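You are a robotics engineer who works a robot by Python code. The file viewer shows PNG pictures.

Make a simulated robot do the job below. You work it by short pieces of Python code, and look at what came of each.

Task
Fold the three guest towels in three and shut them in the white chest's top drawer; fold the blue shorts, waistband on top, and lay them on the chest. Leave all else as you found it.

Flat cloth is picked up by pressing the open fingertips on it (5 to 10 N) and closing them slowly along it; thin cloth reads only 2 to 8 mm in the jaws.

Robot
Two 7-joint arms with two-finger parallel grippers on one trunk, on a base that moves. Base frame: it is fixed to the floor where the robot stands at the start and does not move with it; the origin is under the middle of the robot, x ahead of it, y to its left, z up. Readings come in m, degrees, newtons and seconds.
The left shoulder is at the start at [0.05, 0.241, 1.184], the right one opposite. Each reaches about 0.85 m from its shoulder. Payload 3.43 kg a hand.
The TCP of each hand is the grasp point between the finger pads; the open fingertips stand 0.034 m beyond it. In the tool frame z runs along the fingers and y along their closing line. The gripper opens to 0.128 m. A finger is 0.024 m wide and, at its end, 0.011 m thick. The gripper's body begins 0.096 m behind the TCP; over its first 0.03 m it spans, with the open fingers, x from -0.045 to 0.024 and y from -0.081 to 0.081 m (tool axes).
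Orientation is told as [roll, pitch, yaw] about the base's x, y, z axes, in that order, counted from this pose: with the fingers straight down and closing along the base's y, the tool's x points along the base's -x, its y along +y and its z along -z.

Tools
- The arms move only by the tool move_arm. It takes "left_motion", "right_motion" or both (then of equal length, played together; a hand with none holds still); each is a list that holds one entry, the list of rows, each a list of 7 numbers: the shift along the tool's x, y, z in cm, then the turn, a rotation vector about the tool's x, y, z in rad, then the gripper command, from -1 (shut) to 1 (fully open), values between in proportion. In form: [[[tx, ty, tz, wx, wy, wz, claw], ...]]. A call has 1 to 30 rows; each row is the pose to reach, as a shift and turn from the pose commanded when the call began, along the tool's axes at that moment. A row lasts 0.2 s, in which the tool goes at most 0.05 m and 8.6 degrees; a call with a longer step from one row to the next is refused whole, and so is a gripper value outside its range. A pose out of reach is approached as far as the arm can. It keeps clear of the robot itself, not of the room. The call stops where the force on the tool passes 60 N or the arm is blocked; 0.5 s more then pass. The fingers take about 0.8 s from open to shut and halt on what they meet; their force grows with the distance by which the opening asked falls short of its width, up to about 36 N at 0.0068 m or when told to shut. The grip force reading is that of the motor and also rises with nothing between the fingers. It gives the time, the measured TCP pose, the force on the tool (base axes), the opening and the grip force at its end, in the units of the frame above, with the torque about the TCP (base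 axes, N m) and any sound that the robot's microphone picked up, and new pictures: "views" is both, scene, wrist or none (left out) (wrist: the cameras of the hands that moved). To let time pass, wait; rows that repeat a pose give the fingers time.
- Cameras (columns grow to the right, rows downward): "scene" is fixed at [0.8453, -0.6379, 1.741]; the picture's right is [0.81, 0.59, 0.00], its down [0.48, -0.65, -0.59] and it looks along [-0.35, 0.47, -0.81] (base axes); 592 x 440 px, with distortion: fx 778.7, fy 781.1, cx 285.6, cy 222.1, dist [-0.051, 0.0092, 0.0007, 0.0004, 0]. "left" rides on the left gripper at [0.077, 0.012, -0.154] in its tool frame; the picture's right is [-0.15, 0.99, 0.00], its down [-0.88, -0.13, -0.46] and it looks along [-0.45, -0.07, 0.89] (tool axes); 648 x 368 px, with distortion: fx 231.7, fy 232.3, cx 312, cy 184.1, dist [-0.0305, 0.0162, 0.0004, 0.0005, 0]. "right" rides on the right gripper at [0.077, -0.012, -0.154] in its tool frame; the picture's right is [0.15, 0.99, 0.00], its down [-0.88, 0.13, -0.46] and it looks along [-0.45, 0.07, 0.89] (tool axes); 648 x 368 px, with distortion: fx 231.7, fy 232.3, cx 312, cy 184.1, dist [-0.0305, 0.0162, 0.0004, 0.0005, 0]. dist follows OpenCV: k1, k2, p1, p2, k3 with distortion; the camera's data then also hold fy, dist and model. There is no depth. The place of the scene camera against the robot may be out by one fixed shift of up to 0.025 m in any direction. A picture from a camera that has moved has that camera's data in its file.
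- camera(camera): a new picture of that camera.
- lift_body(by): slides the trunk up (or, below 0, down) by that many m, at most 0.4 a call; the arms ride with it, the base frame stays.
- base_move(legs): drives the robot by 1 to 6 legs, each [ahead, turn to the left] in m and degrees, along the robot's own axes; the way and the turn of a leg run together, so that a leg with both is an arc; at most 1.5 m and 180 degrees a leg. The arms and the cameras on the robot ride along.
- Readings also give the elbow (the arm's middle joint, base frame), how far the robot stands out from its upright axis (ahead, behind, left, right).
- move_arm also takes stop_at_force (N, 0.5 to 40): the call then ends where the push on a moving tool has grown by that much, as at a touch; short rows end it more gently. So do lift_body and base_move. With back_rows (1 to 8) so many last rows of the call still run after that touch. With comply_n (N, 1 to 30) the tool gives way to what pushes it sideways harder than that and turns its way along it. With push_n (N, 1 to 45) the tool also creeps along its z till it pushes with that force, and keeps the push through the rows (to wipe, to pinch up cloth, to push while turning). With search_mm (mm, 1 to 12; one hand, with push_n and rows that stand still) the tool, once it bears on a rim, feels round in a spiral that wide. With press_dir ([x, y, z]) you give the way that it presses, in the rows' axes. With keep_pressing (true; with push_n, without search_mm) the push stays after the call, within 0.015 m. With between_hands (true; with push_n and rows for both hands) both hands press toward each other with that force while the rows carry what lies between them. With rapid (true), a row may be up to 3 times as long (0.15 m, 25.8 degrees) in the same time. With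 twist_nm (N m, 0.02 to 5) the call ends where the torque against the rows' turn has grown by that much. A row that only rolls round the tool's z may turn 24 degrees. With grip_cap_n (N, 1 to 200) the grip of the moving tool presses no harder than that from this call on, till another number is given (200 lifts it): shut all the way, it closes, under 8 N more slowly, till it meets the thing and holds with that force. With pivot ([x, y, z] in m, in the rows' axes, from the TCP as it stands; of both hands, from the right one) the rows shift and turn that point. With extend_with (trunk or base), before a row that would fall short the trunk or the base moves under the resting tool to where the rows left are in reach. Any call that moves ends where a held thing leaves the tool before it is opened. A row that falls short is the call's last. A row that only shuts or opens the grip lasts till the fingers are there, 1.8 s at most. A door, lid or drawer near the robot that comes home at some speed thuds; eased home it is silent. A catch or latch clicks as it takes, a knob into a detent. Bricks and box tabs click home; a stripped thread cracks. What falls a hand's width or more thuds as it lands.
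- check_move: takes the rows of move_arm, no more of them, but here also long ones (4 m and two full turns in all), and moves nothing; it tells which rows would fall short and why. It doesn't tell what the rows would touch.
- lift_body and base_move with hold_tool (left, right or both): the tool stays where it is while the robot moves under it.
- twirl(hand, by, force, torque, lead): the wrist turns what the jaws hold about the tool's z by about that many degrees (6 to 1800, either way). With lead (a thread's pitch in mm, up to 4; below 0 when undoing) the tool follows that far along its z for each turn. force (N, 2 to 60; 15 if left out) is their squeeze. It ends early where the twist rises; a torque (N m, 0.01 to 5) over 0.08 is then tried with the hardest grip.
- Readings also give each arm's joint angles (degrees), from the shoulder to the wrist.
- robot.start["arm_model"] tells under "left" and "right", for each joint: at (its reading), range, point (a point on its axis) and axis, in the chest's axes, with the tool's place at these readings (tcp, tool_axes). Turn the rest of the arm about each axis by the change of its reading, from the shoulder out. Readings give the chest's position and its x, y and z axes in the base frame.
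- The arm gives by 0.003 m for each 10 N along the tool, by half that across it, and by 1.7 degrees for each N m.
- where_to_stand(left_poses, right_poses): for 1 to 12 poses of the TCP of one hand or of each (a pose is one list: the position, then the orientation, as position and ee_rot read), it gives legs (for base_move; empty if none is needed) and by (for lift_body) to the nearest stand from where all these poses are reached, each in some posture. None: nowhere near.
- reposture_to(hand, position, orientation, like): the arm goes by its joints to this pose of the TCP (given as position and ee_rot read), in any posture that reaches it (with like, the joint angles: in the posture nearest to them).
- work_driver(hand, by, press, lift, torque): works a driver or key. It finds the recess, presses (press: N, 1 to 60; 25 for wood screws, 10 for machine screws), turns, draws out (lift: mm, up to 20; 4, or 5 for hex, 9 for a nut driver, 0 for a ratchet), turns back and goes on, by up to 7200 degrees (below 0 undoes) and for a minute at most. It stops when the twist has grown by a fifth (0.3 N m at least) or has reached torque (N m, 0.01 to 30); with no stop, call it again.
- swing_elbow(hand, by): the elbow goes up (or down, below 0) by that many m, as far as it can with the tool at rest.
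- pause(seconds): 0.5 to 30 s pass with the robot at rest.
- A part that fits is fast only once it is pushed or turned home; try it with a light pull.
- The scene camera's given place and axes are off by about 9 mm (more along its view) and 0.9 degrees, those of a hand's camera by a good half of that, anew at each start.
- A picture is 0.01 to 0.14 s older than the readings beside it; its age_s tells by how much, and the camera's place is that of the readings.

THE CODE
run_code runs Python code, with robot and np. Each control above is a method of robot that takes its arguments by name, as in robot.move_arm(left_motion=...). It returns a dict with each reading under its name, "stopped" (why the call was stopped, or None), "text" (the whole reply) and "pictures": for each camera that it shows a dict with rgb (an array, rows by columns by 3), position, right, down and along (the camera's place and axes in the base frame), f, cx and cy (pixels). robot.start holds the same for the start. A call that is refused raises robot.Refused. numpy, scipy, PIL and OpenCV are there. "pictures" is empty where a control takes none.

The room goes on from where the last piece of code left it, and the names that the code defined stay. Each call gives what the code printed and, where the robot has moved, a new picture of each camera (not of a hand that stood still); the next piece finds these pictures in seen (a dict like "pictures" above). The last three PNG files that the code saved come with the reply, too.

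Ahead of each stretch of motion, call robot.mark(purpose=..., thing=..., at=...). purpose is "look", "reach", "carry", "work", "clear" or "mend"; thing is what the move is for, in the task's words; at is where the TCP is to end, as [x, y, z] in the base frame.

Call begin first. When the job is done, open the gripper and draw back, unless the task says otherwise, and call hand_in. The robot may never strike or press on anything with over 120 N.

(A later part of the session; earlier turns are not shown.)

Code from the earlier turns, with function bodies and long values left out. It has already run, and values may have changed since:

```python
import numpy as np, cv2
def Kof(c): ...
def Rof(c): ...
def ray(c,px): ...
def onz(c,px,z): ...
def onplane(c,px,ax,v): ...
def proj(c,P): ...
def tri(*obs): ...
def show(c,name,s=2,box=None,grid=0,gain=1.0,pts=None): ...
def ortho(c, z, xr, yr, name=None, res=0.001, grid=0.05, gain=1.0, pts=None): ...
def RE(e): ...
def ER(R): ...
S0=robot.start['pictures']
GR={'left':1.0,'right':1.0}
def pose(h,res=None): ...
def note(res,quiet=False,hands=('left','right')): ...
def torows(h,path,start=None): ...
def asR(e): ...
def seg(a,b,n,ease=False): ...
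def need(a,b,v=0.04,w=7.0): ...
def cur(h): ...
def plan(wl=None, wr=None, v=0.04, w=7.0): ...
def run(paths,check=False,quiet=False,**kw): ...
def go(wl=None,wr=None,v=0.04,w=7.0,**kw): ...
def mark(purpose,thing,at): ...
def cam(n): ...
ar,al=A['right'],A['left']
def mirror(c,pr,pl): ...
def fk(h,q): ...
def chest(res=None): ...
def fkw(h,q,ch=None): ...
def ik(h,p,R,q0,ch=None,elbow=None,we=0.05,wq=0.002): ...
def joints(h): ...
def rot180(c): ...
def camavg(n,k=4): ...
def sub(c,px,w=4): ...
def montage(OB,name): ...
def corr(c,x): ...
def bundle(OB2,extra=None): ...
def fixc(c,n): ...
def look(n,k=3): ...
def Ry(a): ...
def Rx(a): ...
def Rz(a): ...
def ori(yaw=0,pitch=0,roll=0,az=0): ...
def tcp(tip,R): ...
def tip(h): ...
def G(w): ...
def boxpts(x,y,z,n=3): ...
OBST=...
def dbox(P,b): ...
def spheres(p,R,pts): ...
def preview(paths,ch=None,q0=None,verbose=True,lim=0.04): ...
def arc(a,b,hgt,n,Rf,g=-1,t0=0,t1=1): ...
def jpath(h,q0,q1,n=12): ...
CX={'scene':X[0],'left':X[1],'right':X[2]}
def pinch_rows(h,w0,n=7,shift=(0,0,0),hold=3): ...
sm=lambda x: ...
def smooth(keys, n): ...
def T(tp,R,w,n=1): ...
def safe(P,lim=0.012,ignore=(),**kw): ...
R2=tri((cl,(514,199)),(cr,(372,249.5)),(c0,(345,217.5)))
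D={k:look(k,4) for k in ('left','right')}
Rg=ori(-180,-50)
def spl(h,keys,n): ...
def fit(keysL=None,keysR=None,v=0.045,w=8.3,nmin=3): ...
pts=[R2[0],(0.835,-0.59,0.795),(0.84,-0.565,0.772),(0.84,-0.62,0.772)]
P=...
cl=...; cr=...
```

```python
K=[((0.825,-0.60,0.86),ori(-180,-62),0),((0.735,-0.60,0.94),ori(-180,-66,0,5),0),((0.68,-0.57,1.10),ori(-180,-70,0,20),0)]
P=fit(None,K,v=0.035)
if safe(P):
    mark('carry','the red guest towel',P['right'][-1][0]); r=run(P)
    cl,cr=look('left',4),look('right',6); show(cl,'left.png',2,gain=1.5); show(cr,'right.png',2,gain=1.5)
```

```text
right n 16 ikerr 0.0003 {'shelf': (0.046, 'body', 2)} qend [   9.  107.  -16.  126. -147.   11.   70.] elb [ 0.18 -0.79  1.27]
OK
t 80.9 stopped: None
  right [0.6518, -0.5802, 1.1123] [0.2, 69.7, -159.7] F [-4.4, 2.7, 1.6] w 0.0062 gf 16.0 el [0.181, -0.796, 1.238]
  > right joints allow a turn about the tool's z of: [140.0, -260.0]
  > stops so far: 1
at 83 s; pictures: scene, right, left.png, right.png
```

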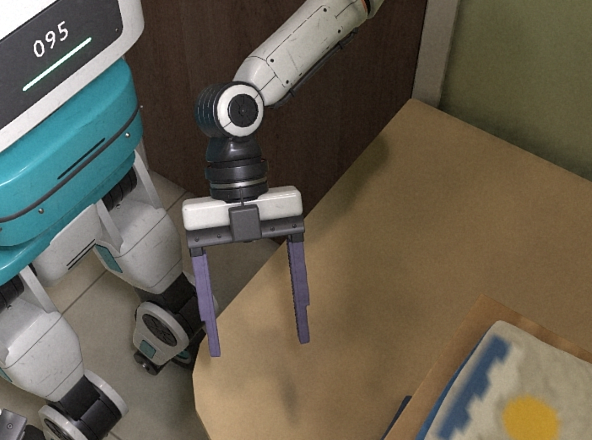

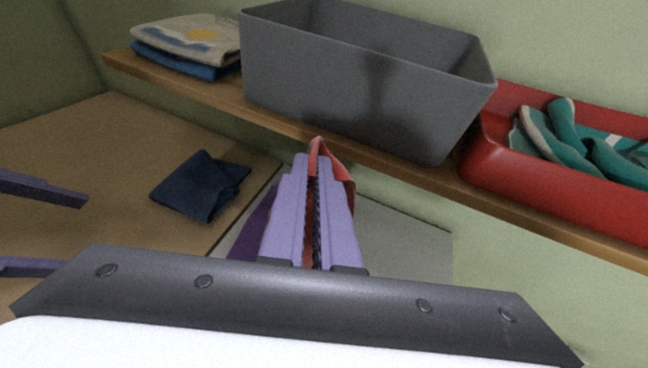

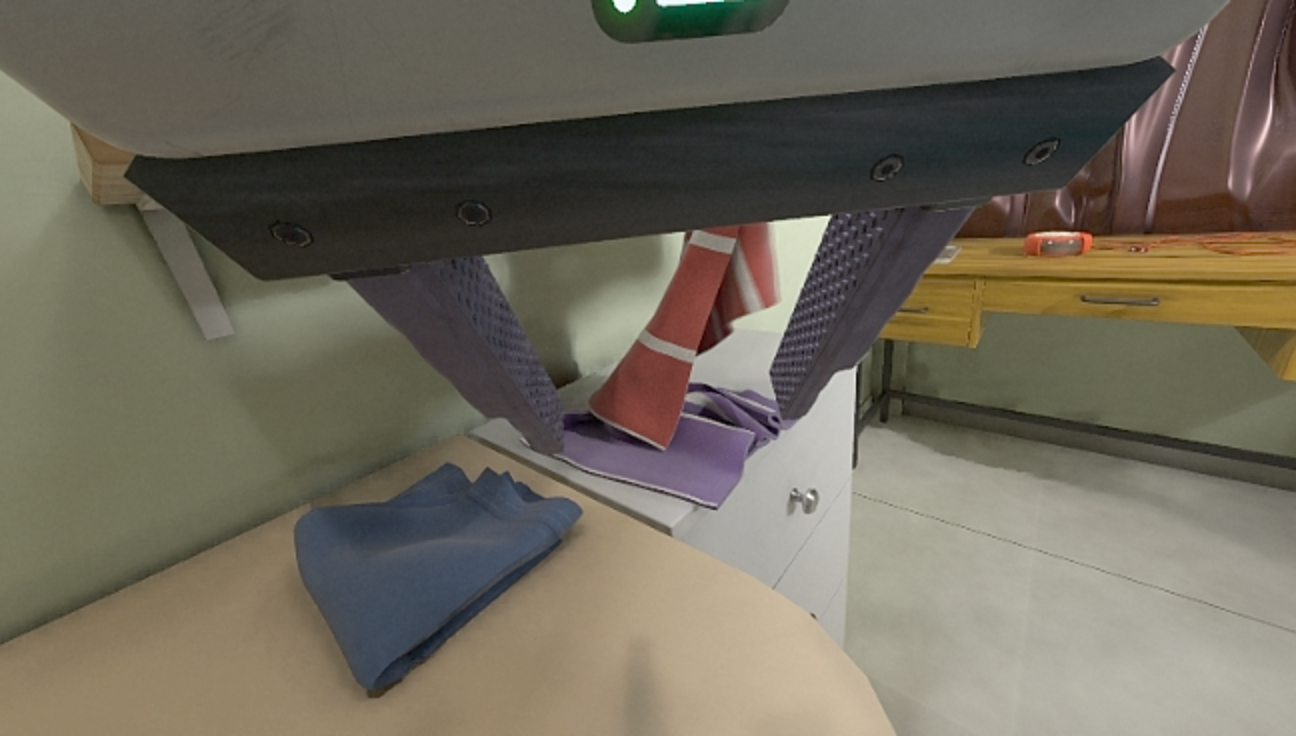

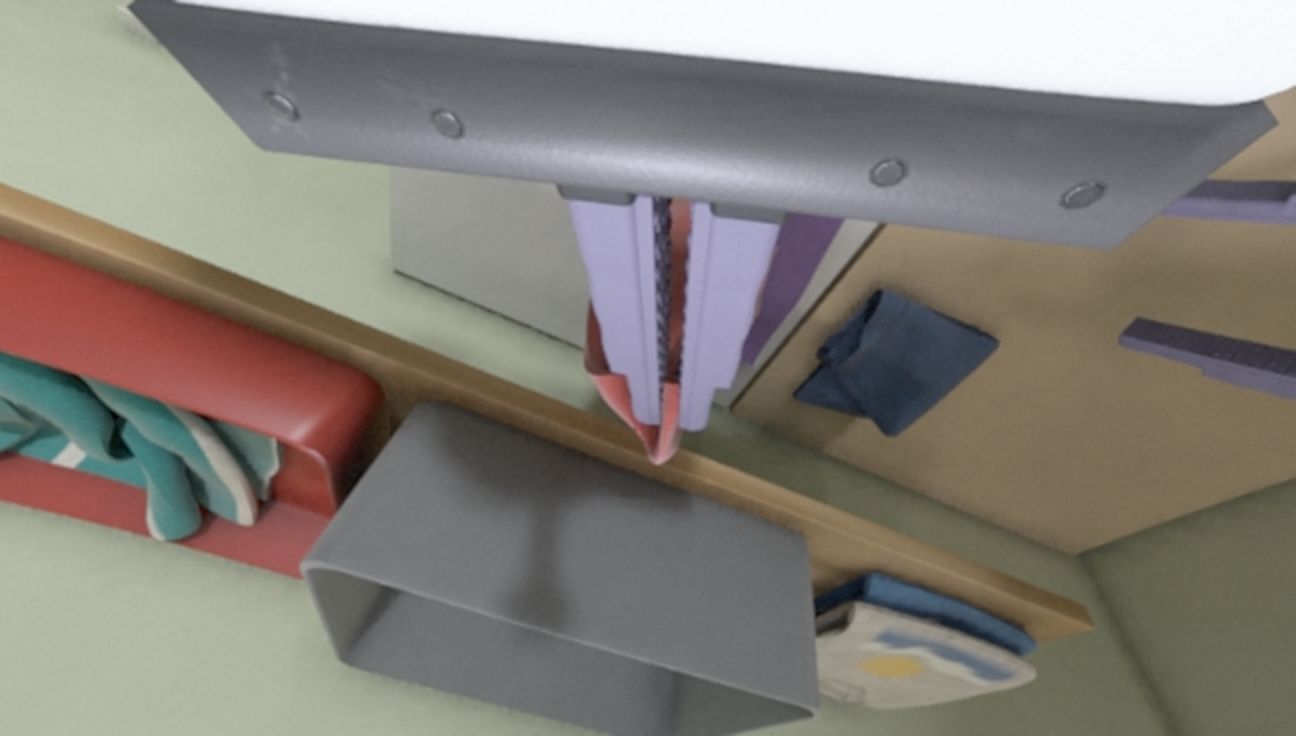

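```python
TEAL1=cr
print(joints('right'))
Rh=ori(-180,-62,0,72)
K=[((0.62,-0.52,1.2),ori(-180,-68,0,45),0),((0.49,-0.41,1.17),Rh,0)]
P=fit(None,K,v=0.035); safe(P)
p,R=pose('right'); q=joints('right')
for dz in (-0.08,-0.15):
    qq=q.copy()
    for k in range(1,6):
        e0=fkw('right',q)[2][3]; qq,e,pts=ik('right',p,R,qq,elbow=e0+[0,0,dz*k/5*1.1],we=0.03,wq=0.0002)
    print(dz,qq.round(),pts[3],e); preview(P,q0={'right':qq})
```

```text
[  15.7  100.6  -19.5  126.  -127.1   16.1   46.3]
right n 10 ikerr 0.0000 {} qend [  10.  145.  -17.  129. -147.  -53.   72.] elb [ 0.15 -0.67  1.43]
OK
-0.08 [ 150.   95. -145.  126. -115.   29.   26.] [ 0.1818 -0.7997  1.1605] 1.9417407283264064e-05
right ikerr 0.0000 {} 
   qend [ 162.   92. -136.  129.  -41.   58.  -36.] elbow [ 0.19 -0.8   1.18] q7 -36.0 12.0 q6 33.0 59.0
-0.15 [ 150.   95. -145.  126. -115.   30.   26.] [ 0.1817 -0.7997  1.1602] 0.0001510184501246351
right ikerr 0.0000 {} 
   qend [ 162.   92. -136.  129.  -41.   58.  -36.] elbow [ 0.19 -0.8   1.18] q7 -36.0 12.0 q6 33.0 59.0
at 83 s; pictures: scene
```

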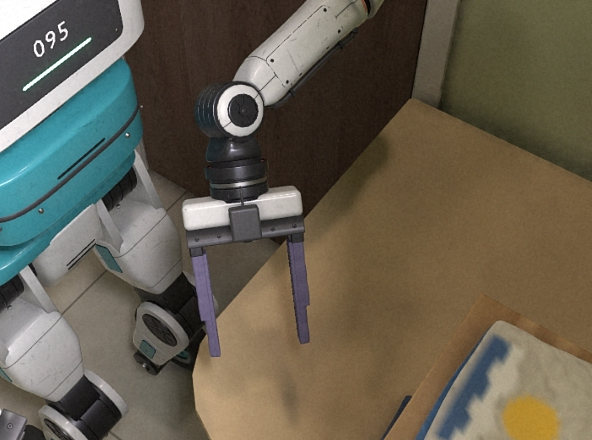

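```python
tg=tcp((0.49,-0.41,1.17),Rh)
for seed in ([30,60,-40,125,-100,70,0],[60,60,-50,125,-80,70,0],[80,60,-60,125,-60,70,0]):
    q,e,pts=ik('right',tg,Rh,seed); print(q.round(),e,pts[3].round(2)); jpath('right',joints('right'),q,5)
```

```text
[ 54.  93. -30. 129. -37.  56. -39.] 9.41254896045109e-05 [ 0.18 -0.8   1.2 ]
 0.00 [ 0.652 -0.58   1.112] [   0.   70. -160.] [ 0.18 -0.8   1.24] {}
 0.20 [ 0.642 -0.578  1.117] [   2.   65. -158.] [ 0.18 -0.8   1.23] {}
 0.40 [ 0.621 -0.558  1.121] [   1.   61. -153.] [ 0.18 -0.8   1.22] {}
 0.60 [ 0.588 -0.522  1.13 ] [  -2.   58. -143.] [ 0.18 -0.8   1.21] {}
 0.80 [ 0.541 -0.479  1.152] [  -3.   58. -129.] [ 0.18 -0.8   1.21] {}
 1.00 [ 0.481 -0.439  1.186] [  -0.   62. -108.] [ 0.18 -0.8   1.2 ] {}
[ 70.  92. -45. 129. -38.  56. -38.] 5.53743565725681e-05 [ 0.19 -0.8   1.2 ]
 0.00 [ 0.652 -0.58   1.112] [   0.   70. -160.] [ 0.18 -0.8   1.24] {}
 0.20 [ 0.642 -0.581  1.117] [   1.   66. -159.] [ 0.18 -0.8   1.23] {}
 0.40 [ 0.621 -0.562  1.121] [  -0.   61. -154.] [ 0.17 -0.8   1.22] {}
 0.60 [ 0.588 -0.525  1.131] [  -2.   58. -145.] [ 0.17 -0.8   1.21] {}
 0.80 [ 0.542 -0.481  1.152] [  -4.   58. -130.] [ 0.18 -0.8   1.2 ] {}
 1.00 [ 0.481 -0.439  1.186] [  -0.   62. -108.] [ 0.19 -0.8   1.2 ] {}
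[ 84.  92. -59. 129. -39.  57. -38.] 3.817606231614665e-05 [ 0.19 -0.8   1.19]
 0.00 [ 0.652 -0.58   1.112] [   0.   70. -160.] [ 0.18 -0.8   1.24] {}
 0.20 [ 0.641 -0.584  1.118] [   1.   66. -160.] [ 0.17 -0.8   1.23] {}
 0.40 [ 0.621 -0.565  1.121] [  -1.   61. -155.] [ 0.17 -0.8   1.21] {}
 0.60 [ 0.588 -0.528  1.131] [  -3.   59. -146.] [ 0.17 -0.8   1.2 ] {}
 0.80 [ 0.542 -0.482  1.153] [  -4.   59. -131.] [ 0.18 -0.8   1.2 ] {}
 1.00 [ 0.481 -0.439  1.186] [  -0.   62. -108.] [ 0.19 -0.8   1.19] {}
at 83 s; pictures: none, as the robot has not moved
```

```python
def iks(h,p,R,sw,ch=None,near=None):
    # sw: elbow swivel in degrees, 0 = out to the side, + up, - down
    R=asR(R); c,Cc=ch or chest(); sg=1 if h=='left' else -1
    S=c+Cc@np.array([0.05,sg*0.241,0]); W=np.array(p)-0.236*R[:,2]; d=W-S; L=np.linalg.norm(d); a=d/L
    if L>0.612: return None
    o=np.cross([0,0,1.],a)*sg; o/=np.linalg.norm(o); u=np.cross(a,o)*sg
    al=(L*L+0.311**2-0.301**2)/(2*L); rad=np.sqrt(max(0.311**2-al*al,1e-6))
    E=S+a*al+rad*(np.cos(np.radians(sw))*o+np.sin(np.radians(sw))*u)
    uu=Cc.T@(E-S)/0.311; j2=np.degrees(np.arcsin(np.clip(sg*uu[1],-1,1))); j1=np.degrees(np.arctan2(uu[0],-uu[2]))
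    j4=180-2*np.degrees(np.arcsin(min(1,L/0.612))); sols=[]
    for j3 in (-110,-50,10):
        for j5,j6,j7 in ((-100,60,0),(-100,60,-120),(-100,60,120),(0,60,0),(0,-50,0),(0,60,-120),(0,60,120)):
            q,e,pts=ik(h,np.array(p),R,[j1,j2,j3,j4,j5,j6,j7],ch,elbow=E,we=0.05,wq=0.0005)
            if e<0.002 and np.linalg.norm(pts[3]-E)<0.04 and not any(np.abs(q-s[0]).max()<10 for s in sols): sols.append((q,pts))
        if sols: break
    if not sols: return None
    ref=joints(h) if near is None else np.array(near)
    return min(sols,key=lambda s:np.abs(s[0]-ref).sum())
for sw in (-15,-30,-45):
    o=iks('right',tg,Rh,sw); print(sw,o and (o[0].round(),o[1][3].round(2)))
o=iks('right',tg,Rh,-30); jpath('right',joints('right'),o[0],6)
```

```text
-15 (array([ 125.,   91., -100.,  129.,  -40.,   57.,  -37.]), array([ 0.19, -0.8 ,  1.19]))
-30 (array([ 24.,  75.,   9., 129., -52.,  69., -25.]), array([ 0.23, -0.79,  1.12]))
-45 (array([ 30.,  62.,  10., 129., -61.,  80., -17.]), array([ 0.27, -0.77,  1.07]))
 0.00 [ 0.652 -0.58   1.112] [   0.   70. -160.] [ 0.18 -0.8   1.24] {}
 0.17 [ 0.65  -0.57   1.121] [  -1.   67. -161.] [ 0.19 -0.8   1.22] {}
 0.33 [ 0.638 -0.551  1.126] [  -3.   64. -159.] [ 0.19 -0.8   1.2 ] {}
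 0.50 [ 0.616 -0.524  1.134] [  -5.   61. -153.] [ 0.2  -0.8   1.18] {}
 0.67 [ 0.582 -0.492  1.146] [  -7.   59. -144.] [ 0.21 -0.8   1.16] {}
 0.83 [ 0.537 -0.462  1.164] [  -6.   60. -129.] [ 0.22 -0.79  1.14] {}
 1.00 [ 0.481 -0.439  1.186] [  -0.   62. -108.] [ 0.23 -0.79  1.12] {}
at 83 s; pictures: none, as the robot has not moved
```

```python
RLk=ori(0,-62,0,-92)
P=fit([((0.55,-0.20,0.97),RLk,0.07)],None)
tg=tcp((0.52,-0.42,1.18),Rh); o=iks('right',tg,Rh,-36); print(o[0]); jpath('right',joints('right'),o[0],5)
if safe(P):
    mark('reach','the red guest towel',P['left'][-1][0]); r=run(P)
    mark('carry','the red guest towel',tg)
    r=note(robot.reposture_to(hand='right',position=list(tg),orientation=list(ER(Rh)),like=list(o[0]))); print(joints('right'),joints('left'))
    cl,cr,cs=look('left',1),look('right',1),look('scene',1); show(cl,'left.png',2,gain=1.5); show(cs,'scene.png',2,gain=1.3)
```

```text
[ 38.8758  68.8779  -2.4496 121.5057 -56.3554  74.6609 -23.8336]
 0.00 [ 0.652 -0.58   1.112] [   0.   70. -160.] [ 0.18 -0.8   1.24] {}
 0.20 [ 0.655 -0.58   1.123] [  -2.   67. -163.] [ 0.19 -0.8   1.21] {}
 0.40 [ 0.644 -0.56   1.131] [  -5.   63. -161.] [ 0.2  -0.8   1.18] {}
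 0.60 [ 0.617 -0.524  1.143] [  -7.   60. -152.] [ 0.22 -0.8   1.15] {}
 0.80 [ 0.573 -0.482  1.166] [  -7.   59. -135.] [ 0.24 -0.79  1.13] {}
 1.00 [ 0.511 -0.449  1.196] [  -0.   62. -108.] [ 0.26 -0.78  1.11] {}
left n 8 ikerr 0.0179 {'wallL': (0.049, 'elb', 3)} qend [ 116.   45. -145.  108. -162.  -36. -121.] elb [0.4  0.2  1.27]
left hand would fall short: row 8 (row 8: joint 3, 5 at its end (1 is at the shoulder); short by 0.012 m and 5.0 degrees; another posture of the arm reaches the last pose; with extend_with the robot looks for a place from which the rows are in reach)
NOT OK
at 83 s; pictures: scene
```

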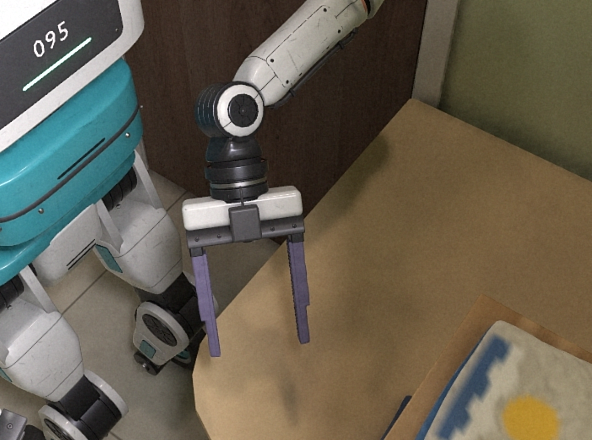

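```python
RLk=ori(180,-68,0,-85)
P=fit([((0.565,-0.26,0.96),ori(90,-55,0,-65),0.08),((0.54,-0.23,0.98),RLk,0.07)],None)
if safe(P):
    mark('reach','the red guest towel',P['left'][-1][0]); r=run(P)
    mark('carry','the red guest towel',tg)
    r=note(robot.reposture_to(hand='right',position=list(tg),orientation=list(ER(Rh)),like=list(o[0]))); print(joints('right'),joints('left'))
    cl,cr,cs=look('left',1),look('right',1),look('scene',1); show(cs,'scene.png',2,gain=1.3)
```

```text
left n 24 ikerr 0.0000 {'wallL': (0.013, 'elb', 23), 'handle': (-0.05, 'elb', 23)} qend [ 61.  61. -76. 117. -52.  34. -62.] elb [0.33 0.25 1.11]
NOT OK
at 83 s; pictures: scene
```

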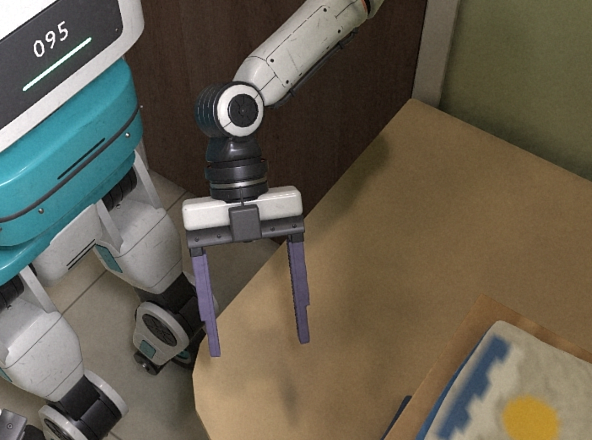

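```python
a_=corr(al,CX['left'])
for px in [(626,91),(647,67),(647,97)]: print([onplane(a_,px,1,y) for y in (0.30,0.35)])
l0=corr(S0['left'],CX['left']); print(onz(l0,(383,108),0),onz(l0,(383,0),0)); 
sc=corr(S0['scene'],CX['scene']); print(onz(sc,(277,243),0),onz(sc,(230,216),0),onz(sc,(178,188),0))
print([onplane(sc,p,1,0.35) for p in [(420,0),(300,0),(200,0),(115,0)]])
show(S0['left'],'a.png',4,(440,0,648,368),grid=20,gain=1.8)
```

```text
[array([0.3647, 0.3   , 0.9681]), array([0.3864, 0.35  , 0.933 ])]
[array([0.3474, 0.3   , 0.9677]), array([0.3656, 0.35  , 0.9325])]
[array([0.3645, 0.3   , 0.9817]), array([0.3861, 0.35  , 0.9493])]
[0.441  0.3604 0.    ] [0.0501 0.3637 0.    ]
[0.1233 0.3519 0.    ] [-0.0369  0.3504  0.    ] [-0.2198  0.3432  0.    ]
[array([0.4204, 0.35  , 0.9368]), array([0.1852, 0.35  , 0.8312]), array([-0.0637,  0.35  ,  0.7205]), array([-0.3297,  0.35  ,  0.603 ])]
at 83 s; pictures: a.png
```

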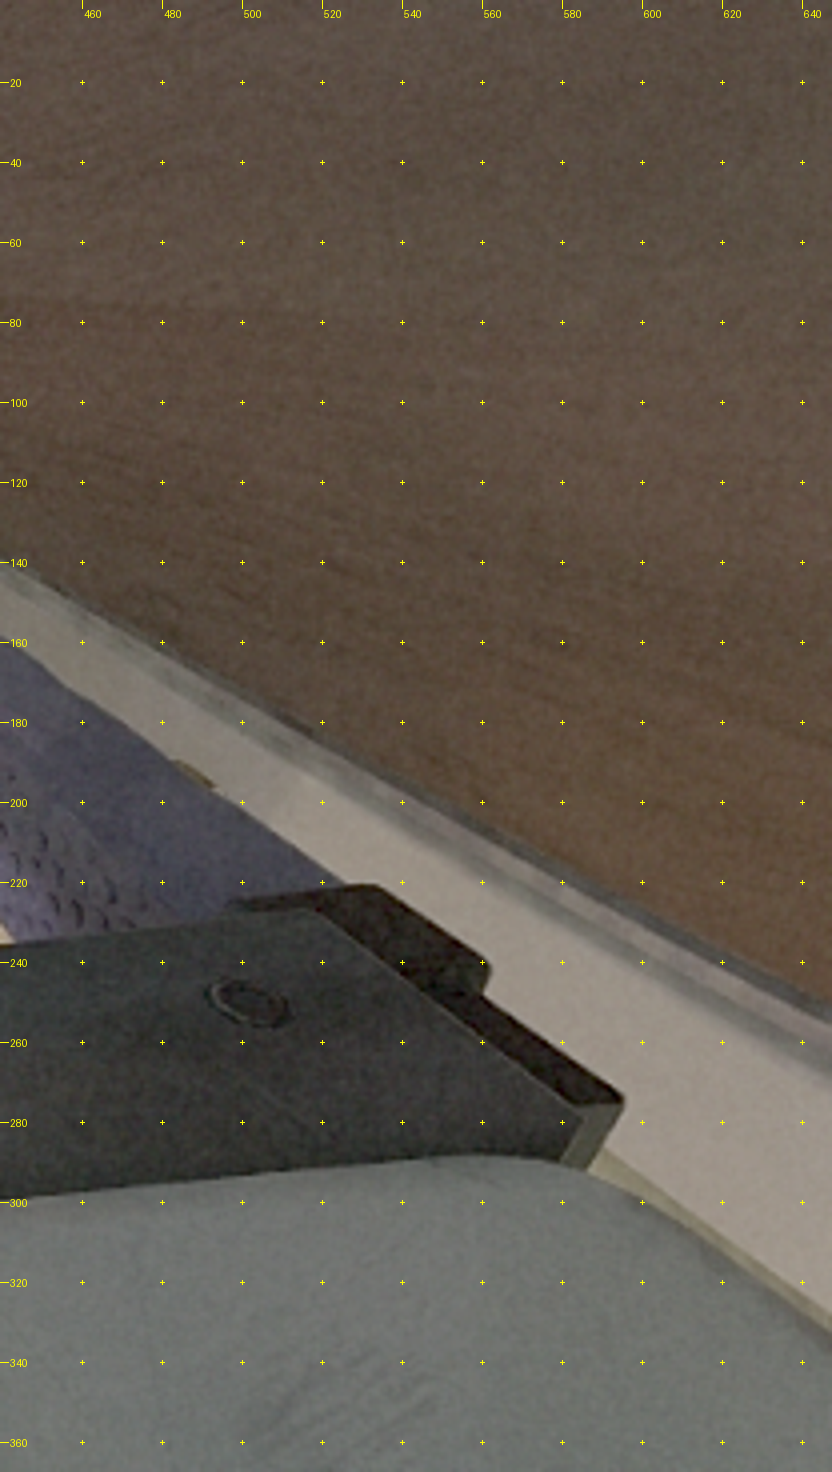

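```python
OBST['handle']=((0.22,0.28,0.92),(0.40,0.35,1.09))
RLk=ori(180,-66,0,-85)
P=fit([((0.57,-0.29,0.96),ori(90,-55,0,-65),0.08),((0.56,-0.29,0.99),RLk,0.07)],None)
tg=tcp((0.53,-0.44,1.18),Rh); o=iks('right',tg,Rh,-36); print(o[0])
if safe(P):
    mark('reach','the red guest towel',P['left'][-1][0]); r=run(P)
    mark('carry','the red guest towel',tg)
    r=note(robot.reposture_to(hand='right',position=list(tg),orientation=list(ER(Rh)),like=list(o[0]))); print(joints('right'),joints('left'))
    cl,cr,cs=look('left',1),look('right',1),look('scene',1); show(cs,'scene.png',2,gain=1.3)
```

```text
[ 37.888   69.6639  -1.7216 117.4993 -54.7752  76.6863 -27.8874]
left n 24 ikerr 0.0000 {'handle': (-0.0, 'elb', 23)} qend [ 63.  49. -73. 114. -70.  35. -42.] elb [0.38 0.21 1.09]
NOT OK
at 83 s; pictures: scene
```

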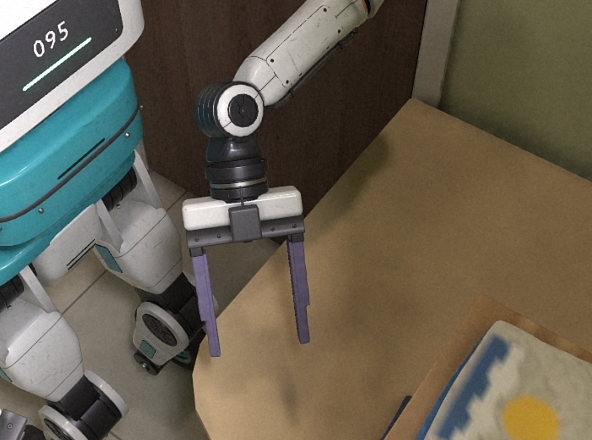

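```python
RLk=ori(180,-58,0,-78)
P=fit([((0.575,-0.30,0.96),ori(90,-50,0,-60),0.08),((0.57,-0.31,0.99),RLk,0.07)],None)
tg=tcp((0.54,-0.46,1.18),Rh); o=iks('right',tg,Rh,-36); print(o[0])
if safe(P):
    mark('reach','the red guest towel',P['left'][-1][0]); r=run(P)
    mark('carry','the red guest towel',tg)
    r=note(robot.reposture_to(hand='right',position=list(tg),orientation=list(ER(Rh)),like=list(o[0]))); print(joints('right'),joints('left'))
    cl,cr,cs=look('left',1),look('right',1),look('scene',1); show(cs,'scene.png',2,gain=1.3)
```

```text
[ 37.8183  70.3108  -1.8571 113.2737 -53.4676  78.8178 -31.7024]
left n 24 ikerr 0.0000 {'handle': (0.027, 'elb', 23)} qend [ 63.  42. -68. 117. -97.  44. -11.] elb [0.4  0.18 1.08]
OK
t 87.8 stopped: None
  left [0.5641, -0.2814, 1.0079] [0.9, 58.0, 102.8] F [-0.4, 1.3, -2.7] w 0.0706 gf 0.0 el [0.404, 0.185, 1.079]
  > left joints allow a turn about the tool's z of: [160.0, -190.0]
  > stops so far: 1
Traceback (most recent call last):
  File "code50", line 8, in <module>
    r=note(robot.reposture_to(hand='right',position=list(tg),orientation=list(ER(Rh)),like=list(o[0]))); print(joints('right'),joints('left'))
           ~~~~~~~~~~~~~~~~~~^^^^^^^^^^^^^^^^^^^^^^^^^^^^^^^^^^^^^^^^^^^^^^^^^^^^^^^^^^^^^^^^^^^^^^^^^
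Refused: it found no way there; nothing moved
at 88 s; pictures: scene, left
```

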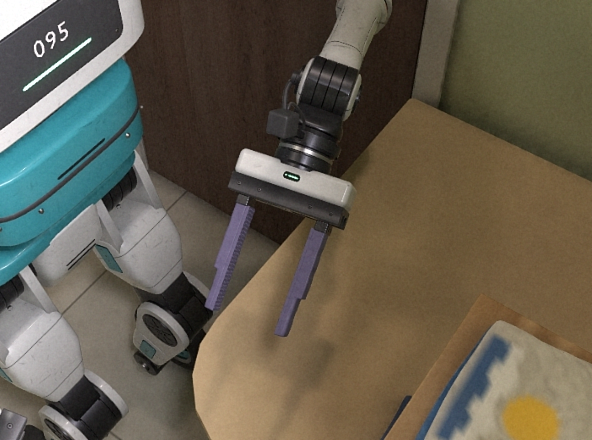

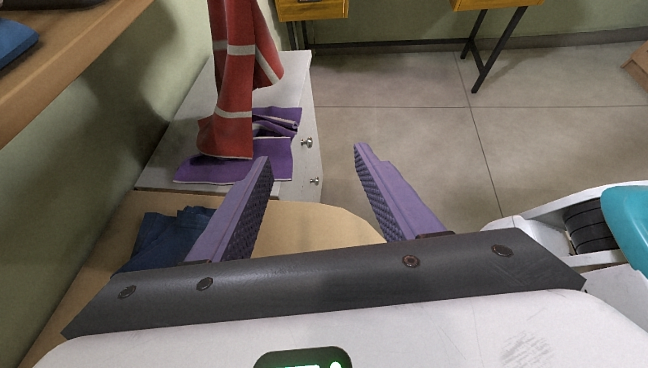

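```python
r=note(robot.swing_elbow(hand='right',by=-0.14)); print(joints('right'))
K=[((0.63,-0.53,1.17),ori(-180,-68,0,45),0),((0.54,-0.46,1.18),Rh,0)]
P=fit(None,K,v=0.03); safe(P)
```

```text
t 90.7 stopped: None
  left [0.5642, -0.2815, 1.008] [0.6, 57.9, 102.5] F [-0.9, 0.7, -2.6] w 0.0706 gf 0.0 el [0.405, 0.185, 1.079]
  right [0.6519, -0.5805, 1.1125] [0.1, 69.6, -159.9] F [-5.6, 2.5, 0.8] w 0.0062 gf 16.3 el [0.18, -0.8, 1.186]
  > right hand out of reach, approached as far as the arm can: row 1
  > stops so far: 1
[  73.6   93.2  -71.1  125.9 -116.3   25.    30.5]
right n 8 ikerr 0.0000 {} qend [ 87.  86. -62. 113. -38.  66. -45.] elb [ 0.21 -0.8   1.19]
OK
at 91 s; pictures: scene
```

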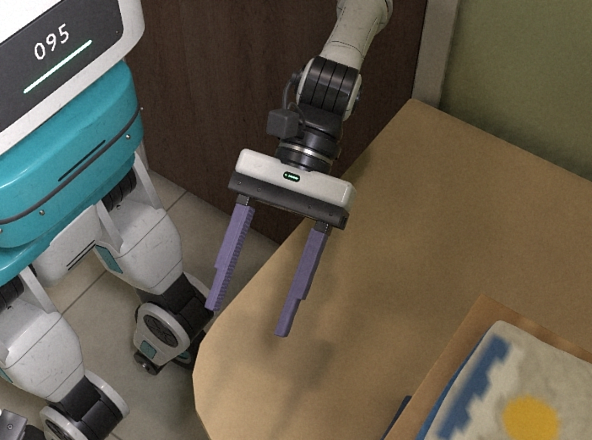

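```python
mark('carry','the red guest towel',P['right'][-1][0]); r=run(P); print(joints('right'))
cl,cr,cs=look('left',2),look('right',2),look('scene',1)
cl=look('left',2); show(rot180(cl),'left.png',2,gain=1.3)
```

```text
t 92.9 stopped: None
  right [0.5303, -0.4891, 1.1964] [0.7, 62.2, -107.5] F [-3.8, 0.6, 0.4] w 0.0062 gf 15.6 el [0.213, -0.799, 1.187]
  > right joints allow a turn about the tool's z of: [210.0, -120.0]
  > stops so far: 1
[ 83.   86.7 -58.2 113.2 -38.   66.  -44.7]
at 94 s; pictures: scene, right, left.png
```

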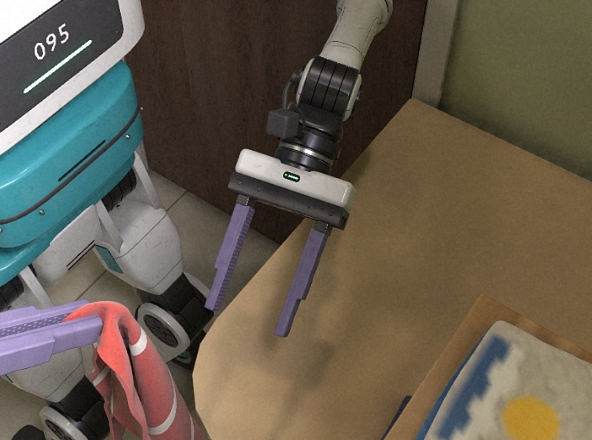

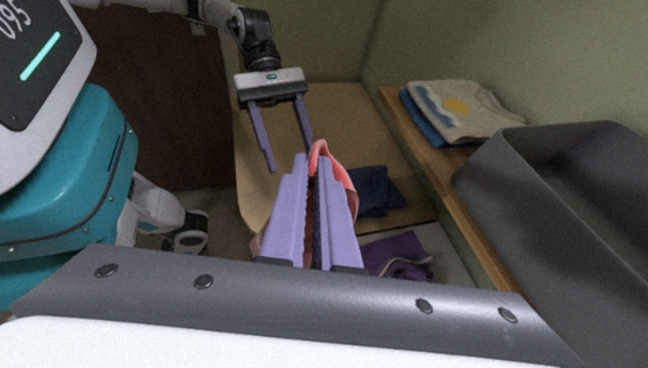

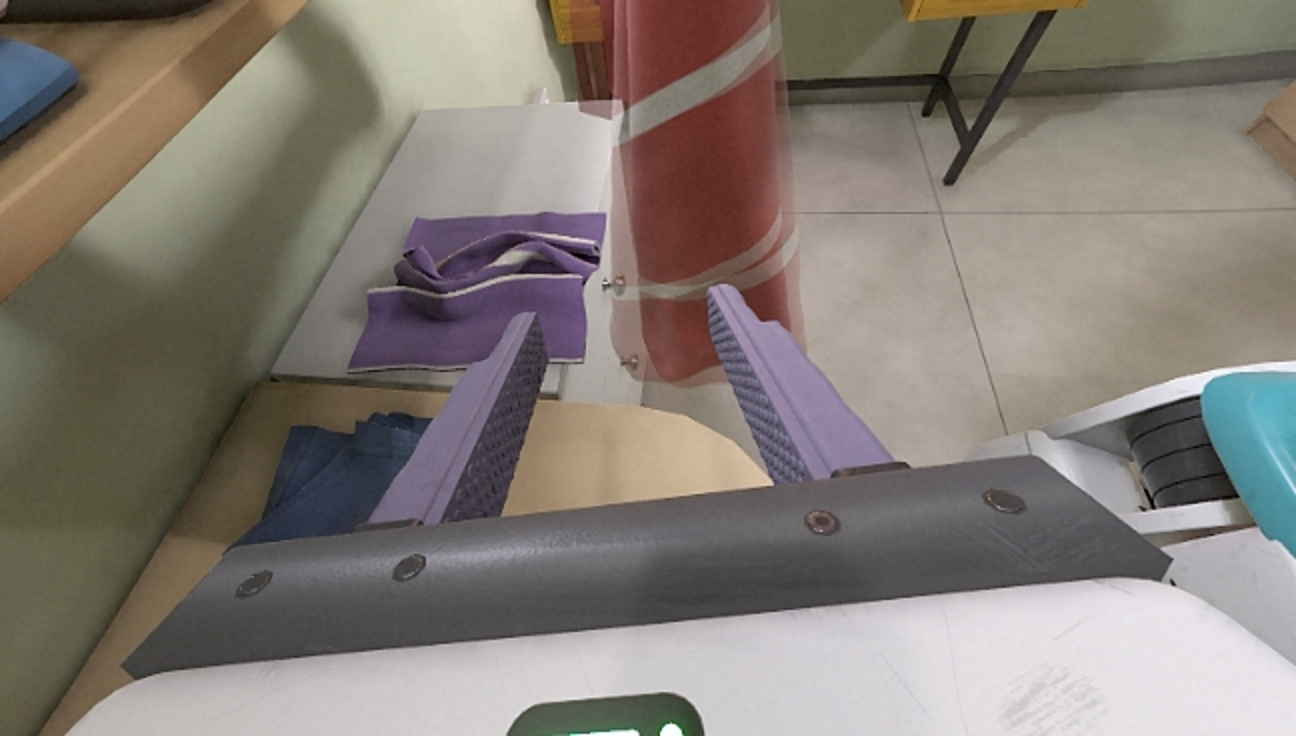

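```python
note(robot.pause(seconds=2.5),True)
cl,cs=look('left',1),look('scene',1); a1=rot180(cl)
show(a1,'left.png',4,(230,0,450,220),grid=20,gain=1.4); show(cs,'scene.png',5,(30,280,260,440),grid=20,gain=1.4)
```

```text
at 99 s; pictures: scene, left.png, scene.png
```

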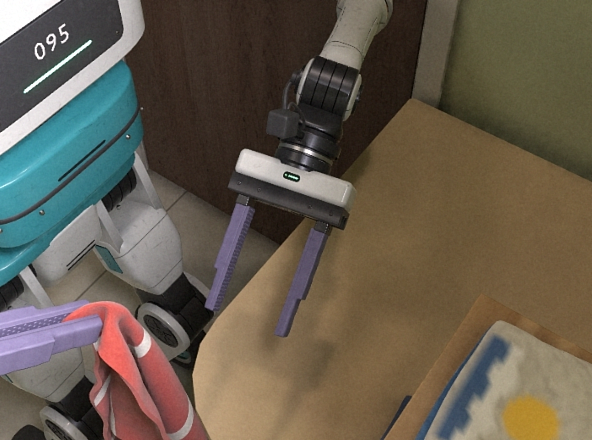

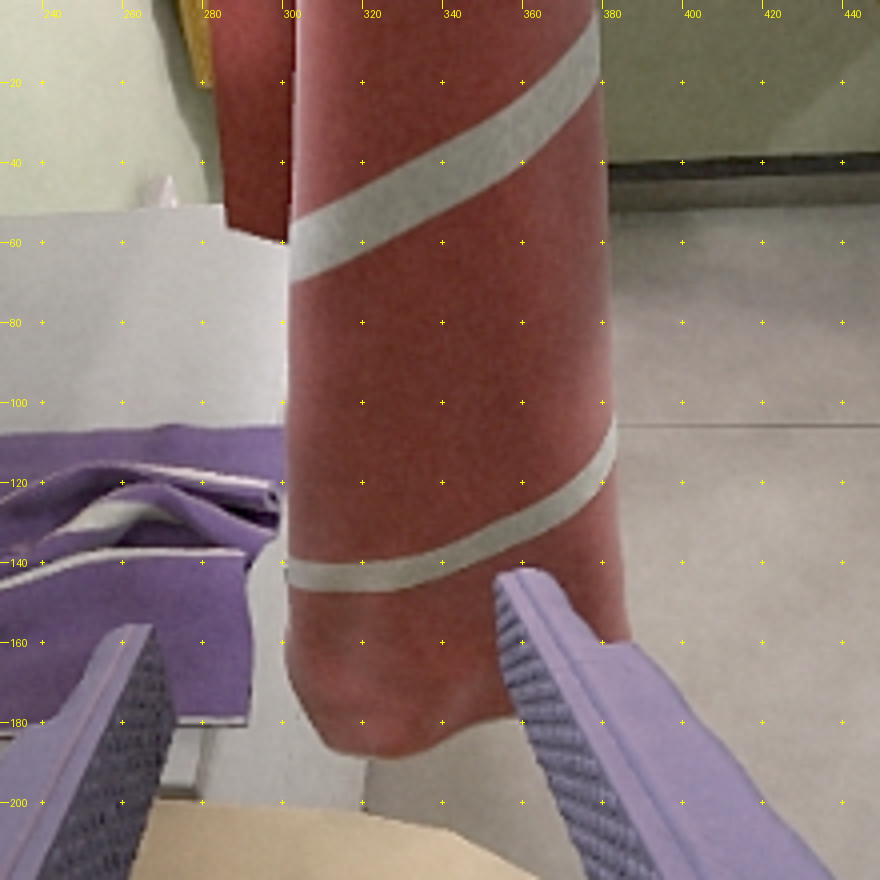

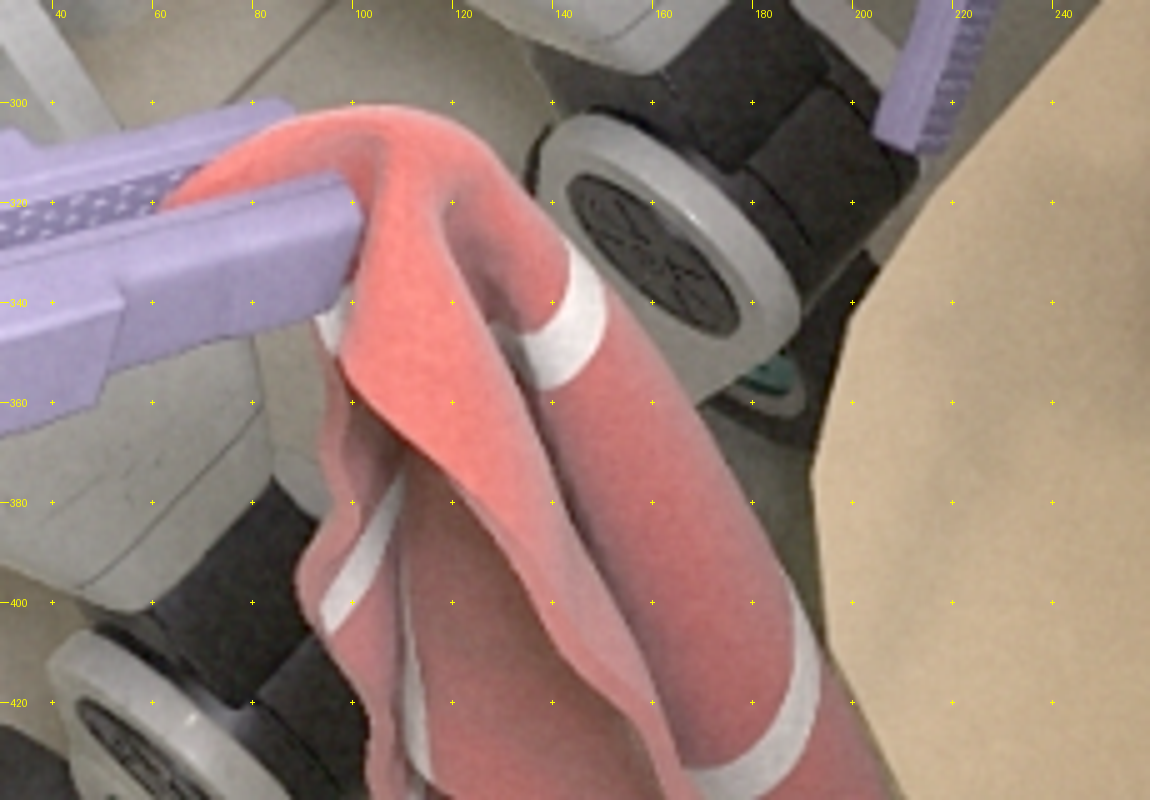

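```python
KL=[((0.66,-0.17,1.0),ori(180,-40,0,-80),0.06),((0.73,0.03,0.97),ori(90,-25,-10),0.046),((0.73,0.06,0.95),ori(90,-25,-5),0.046)]
P1=fit(KL,None); 
KR=[((0.575,-0.43,1.02),ori(-180,-58,0,80),0),((0.59,-0.32,0.89),ori(-180,-55,0,80),0),((0.595,-0.16,0.83),ori(-180,-52,0,78),0),((0.60,-0.03,0.79),ori(-180,-50,0,75),0)]
P2=fit(None,KR,v=0.03); n=len(P2['right']); print(len(P1['left']),n)
P={'left':P1['left']+[P1['left'][-1]]*(n+3-len(P1['left'])),'right':[cur('right')]*3+P2['right']}
if safe(P):
    mark('work','the red guest towel',P['right'][-1][0]); r=run(P); print(joints('left'),joints('right'))
    cl,cr,cs=look('left',2),look('right',2),look('scene',2); show(cs,'scene.png',3,(150,180,450,440),gain=1.3)
```

```text
11 29
left n 32 ikerr 0.0000 {'wallL': (0.024, 'elb', 10), 'handle': (0.006, 'elb', 31)} qend [  80.   58.  -74.   95. -106.   75.  -52.] elb [0.37 0.24 1.15]
right n 32 ikerr 0.0000 {} qend [  62.    6.  -94.   78. -116.   28.   -0.] elb [ 0.45 -0.51  1.03]
NOT OK
at 101 s; pictures: scene
```

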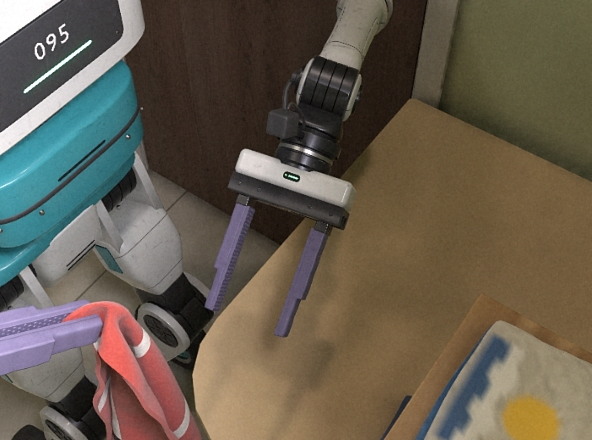

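```python
p,R=pose('left')
for sw in (-10,10,30,50): 
    o=iks('left',p,R,sw); print(sw,o and (o[0].round(),o[1][3].round(3)))
mark('reach','the red guest towel',p)
r=note(robot.swing_elbow(hand='left',by=0.22)); print(joints('left'))
P1=fit(KL,None); P={'left':P1['left']+[P1['left'][-1]]*(n+3-len(P1['left'])),'right':[cur('right')]*3+P2['right']}
ok=safe(P)
```

```text
-10 (array([ 72.,  44., -79., 117., -93.,  37., -10.]), array([0.411, 0.192, 1.113]))
10 (array([  96.,   44., -106.,  117.,  -81.,   20.,  -12.]), array([0.423, 0.19 , 1.198]))
30 (array([ 114.,   36., -128.,  117.,  -32.,    6.,  -52.]), array([0.427, 0.162, 1.274]))
50 (array([ 127.,   25., -145.,  117., -105.,  -15.,   30.]), array([0.424, 0.109, 1.34 ]))
t 103.4 stopped: None
  left [0.564, -0.2814, 1.008] [0.5, 58.0, 102.5] F [0.1, -0.2, -3.7] w 0.0706 gf 0.1 el [0.426, 0.156, 1.284]
  right [0.5305, -0.4894, 1.196] [0.5, 62.2, -107.7] F [-3.8, 1.1, 0.2] w 0.0062 gf 15.8 el [0.213, -0.799, 1.186]
  > stops so far: 1
[ 116.2   35.1 -130.6  117.5   -4.3    4.8  -78.8]
left n 32 ikerr 0.0000 {} qend [ 129.   46. -145.   95.  -76.   43.  -51.] elb [0.37 0.21 1.31]
right n 32 ikerr 0.0000 {} qend [  62.    6.  -94.   78. -116.   28.   -1.] elb [ 0.45 -0.51  1.03]
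OK
at 104 s; pictures: scene
```

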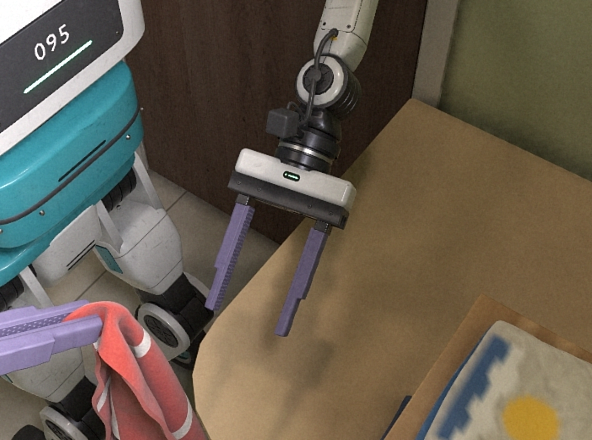

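```python
mark('work','the red guest towel',P['right'][-1][0]); r=run(P); print(joints('left'),joints('right'))
cl,cr,cs=look('left',2),look('right',2),look('scene',2); show(cs,'scene.png',3,(150,180,450,440),gain=1.3)
```

```text
t 110.9 stopped: None
  left [0.7157, 0.0631, 0.9806] [-25.0, 5.2, 89.9] F [-0.2, -1.6, -1.5] w 0.0456 gf 0.1 el [0.364, 0.235, 1.254]
  right [0.5922, -0.0548, 0.8115] [-0.2, 50.0, -104.7] F [-4.0, 1.8, 1.7] w 0.0062 gf 16.6 el [0.459, -0.505, 1.046]
  > left joints allow a turn about the tool's z of: [120.0, -220.0]
  > right joints allow a turn about the tool's z of: [210.0, -250.0]
  > stops so far: 1
[ 115.5   54.9 -123.    95.   -88.7   54.5  -48.9] [  64.8    6.   -97.7   77.8 -113.9   25.4    1.2]
at 111 s; pictures: scene, right, left, scene.png
```

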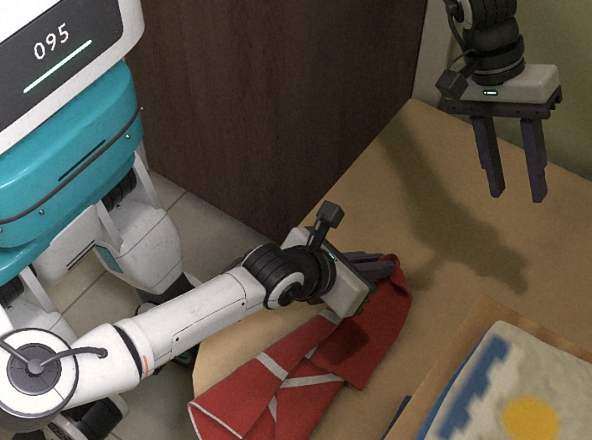

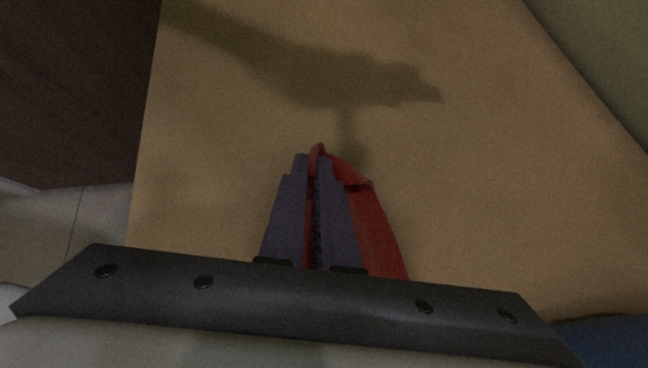

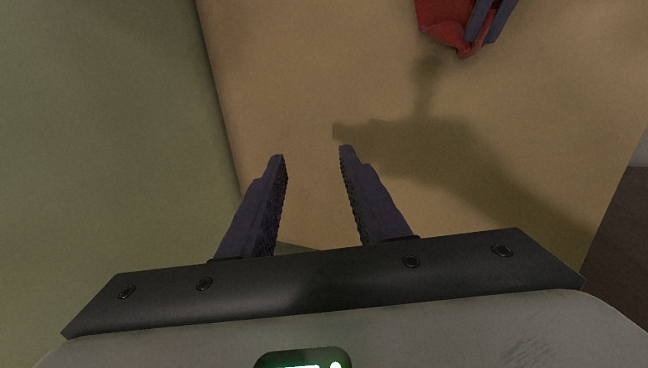

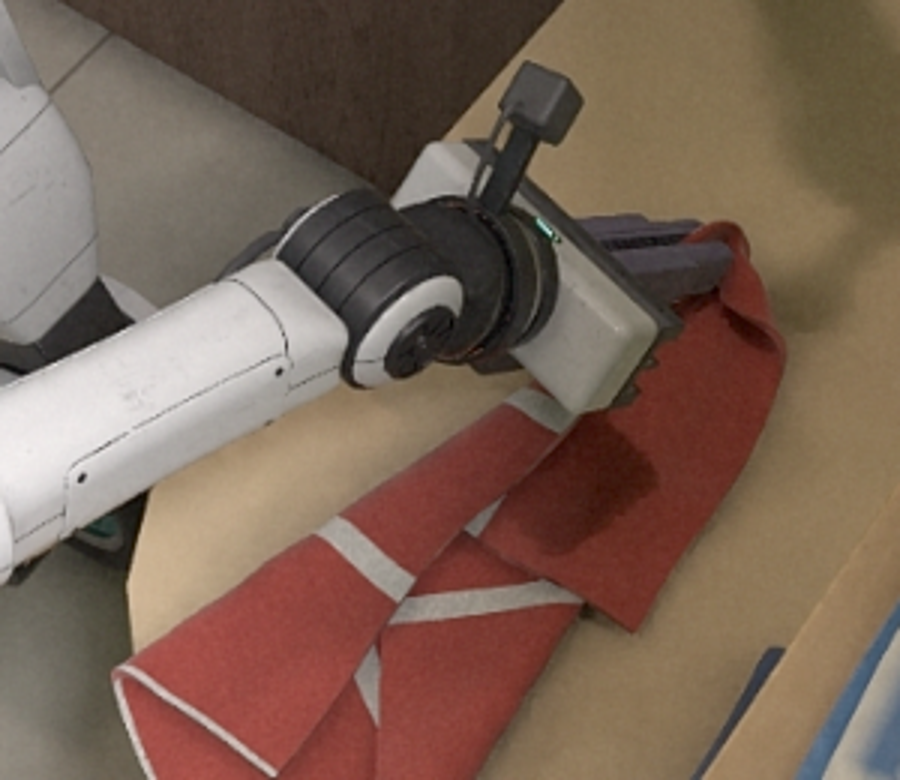

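```python
R4=onz(cs,(362,390.5),0.765); print(R4, onz(cs,(410,300),0.77), onz(cs,(343,380),0.768),onz(cs,(305,358),0.775))
p,R=pose('right'); t0=tip('right')
P=plan(None,[T(t0,R,0.04,3),T(t0+[-0.005,-0.02,0.045],R,0.046,2),T((0.62,-0.22,0.86),ori(-90,-8,12),0.046,5)])
if safe(P):
    mark('reach','the red guest towel',P['right'][-1][0]); r=run(P)
    cl,cr,cs=look('left',3),look('right',4),look('scene',3); show(cs,'scene.png',5,(320,230,450,350),grid=10,gain=1.3); show(rot180(cl),'left.png',6,(380,0,560,120),grid=10,gain=1.6)
```

```text
[ 0.6728 -0.2065  0.765 ] [ 0.656  -0.0505  0.77  ] [ 0.6443 -0.2097  0.768 ] [ 0.586  -0.2154  0.775 ]
right n 11 ikerr 0.0000 {} qend [  90.   15. -100.   90.  -95.   66.  -13.] elb [ 0.48 -0.55  1.18]
OK
t 114.4 stopped: None
  right [0.6145, -0.2282, 0.8934] [8.0, 11.9, -90.4] F [-1.7, 1.2, 1.7] w 0.0464 gf 0.1 el [0.483, -0.554, 1.182]
  > right joints allow a turn about the tool's z of: [180.0, -160.0]
  > stops so far: 1
at 114 s; pictures: scene, right, scene.png, left.png
```

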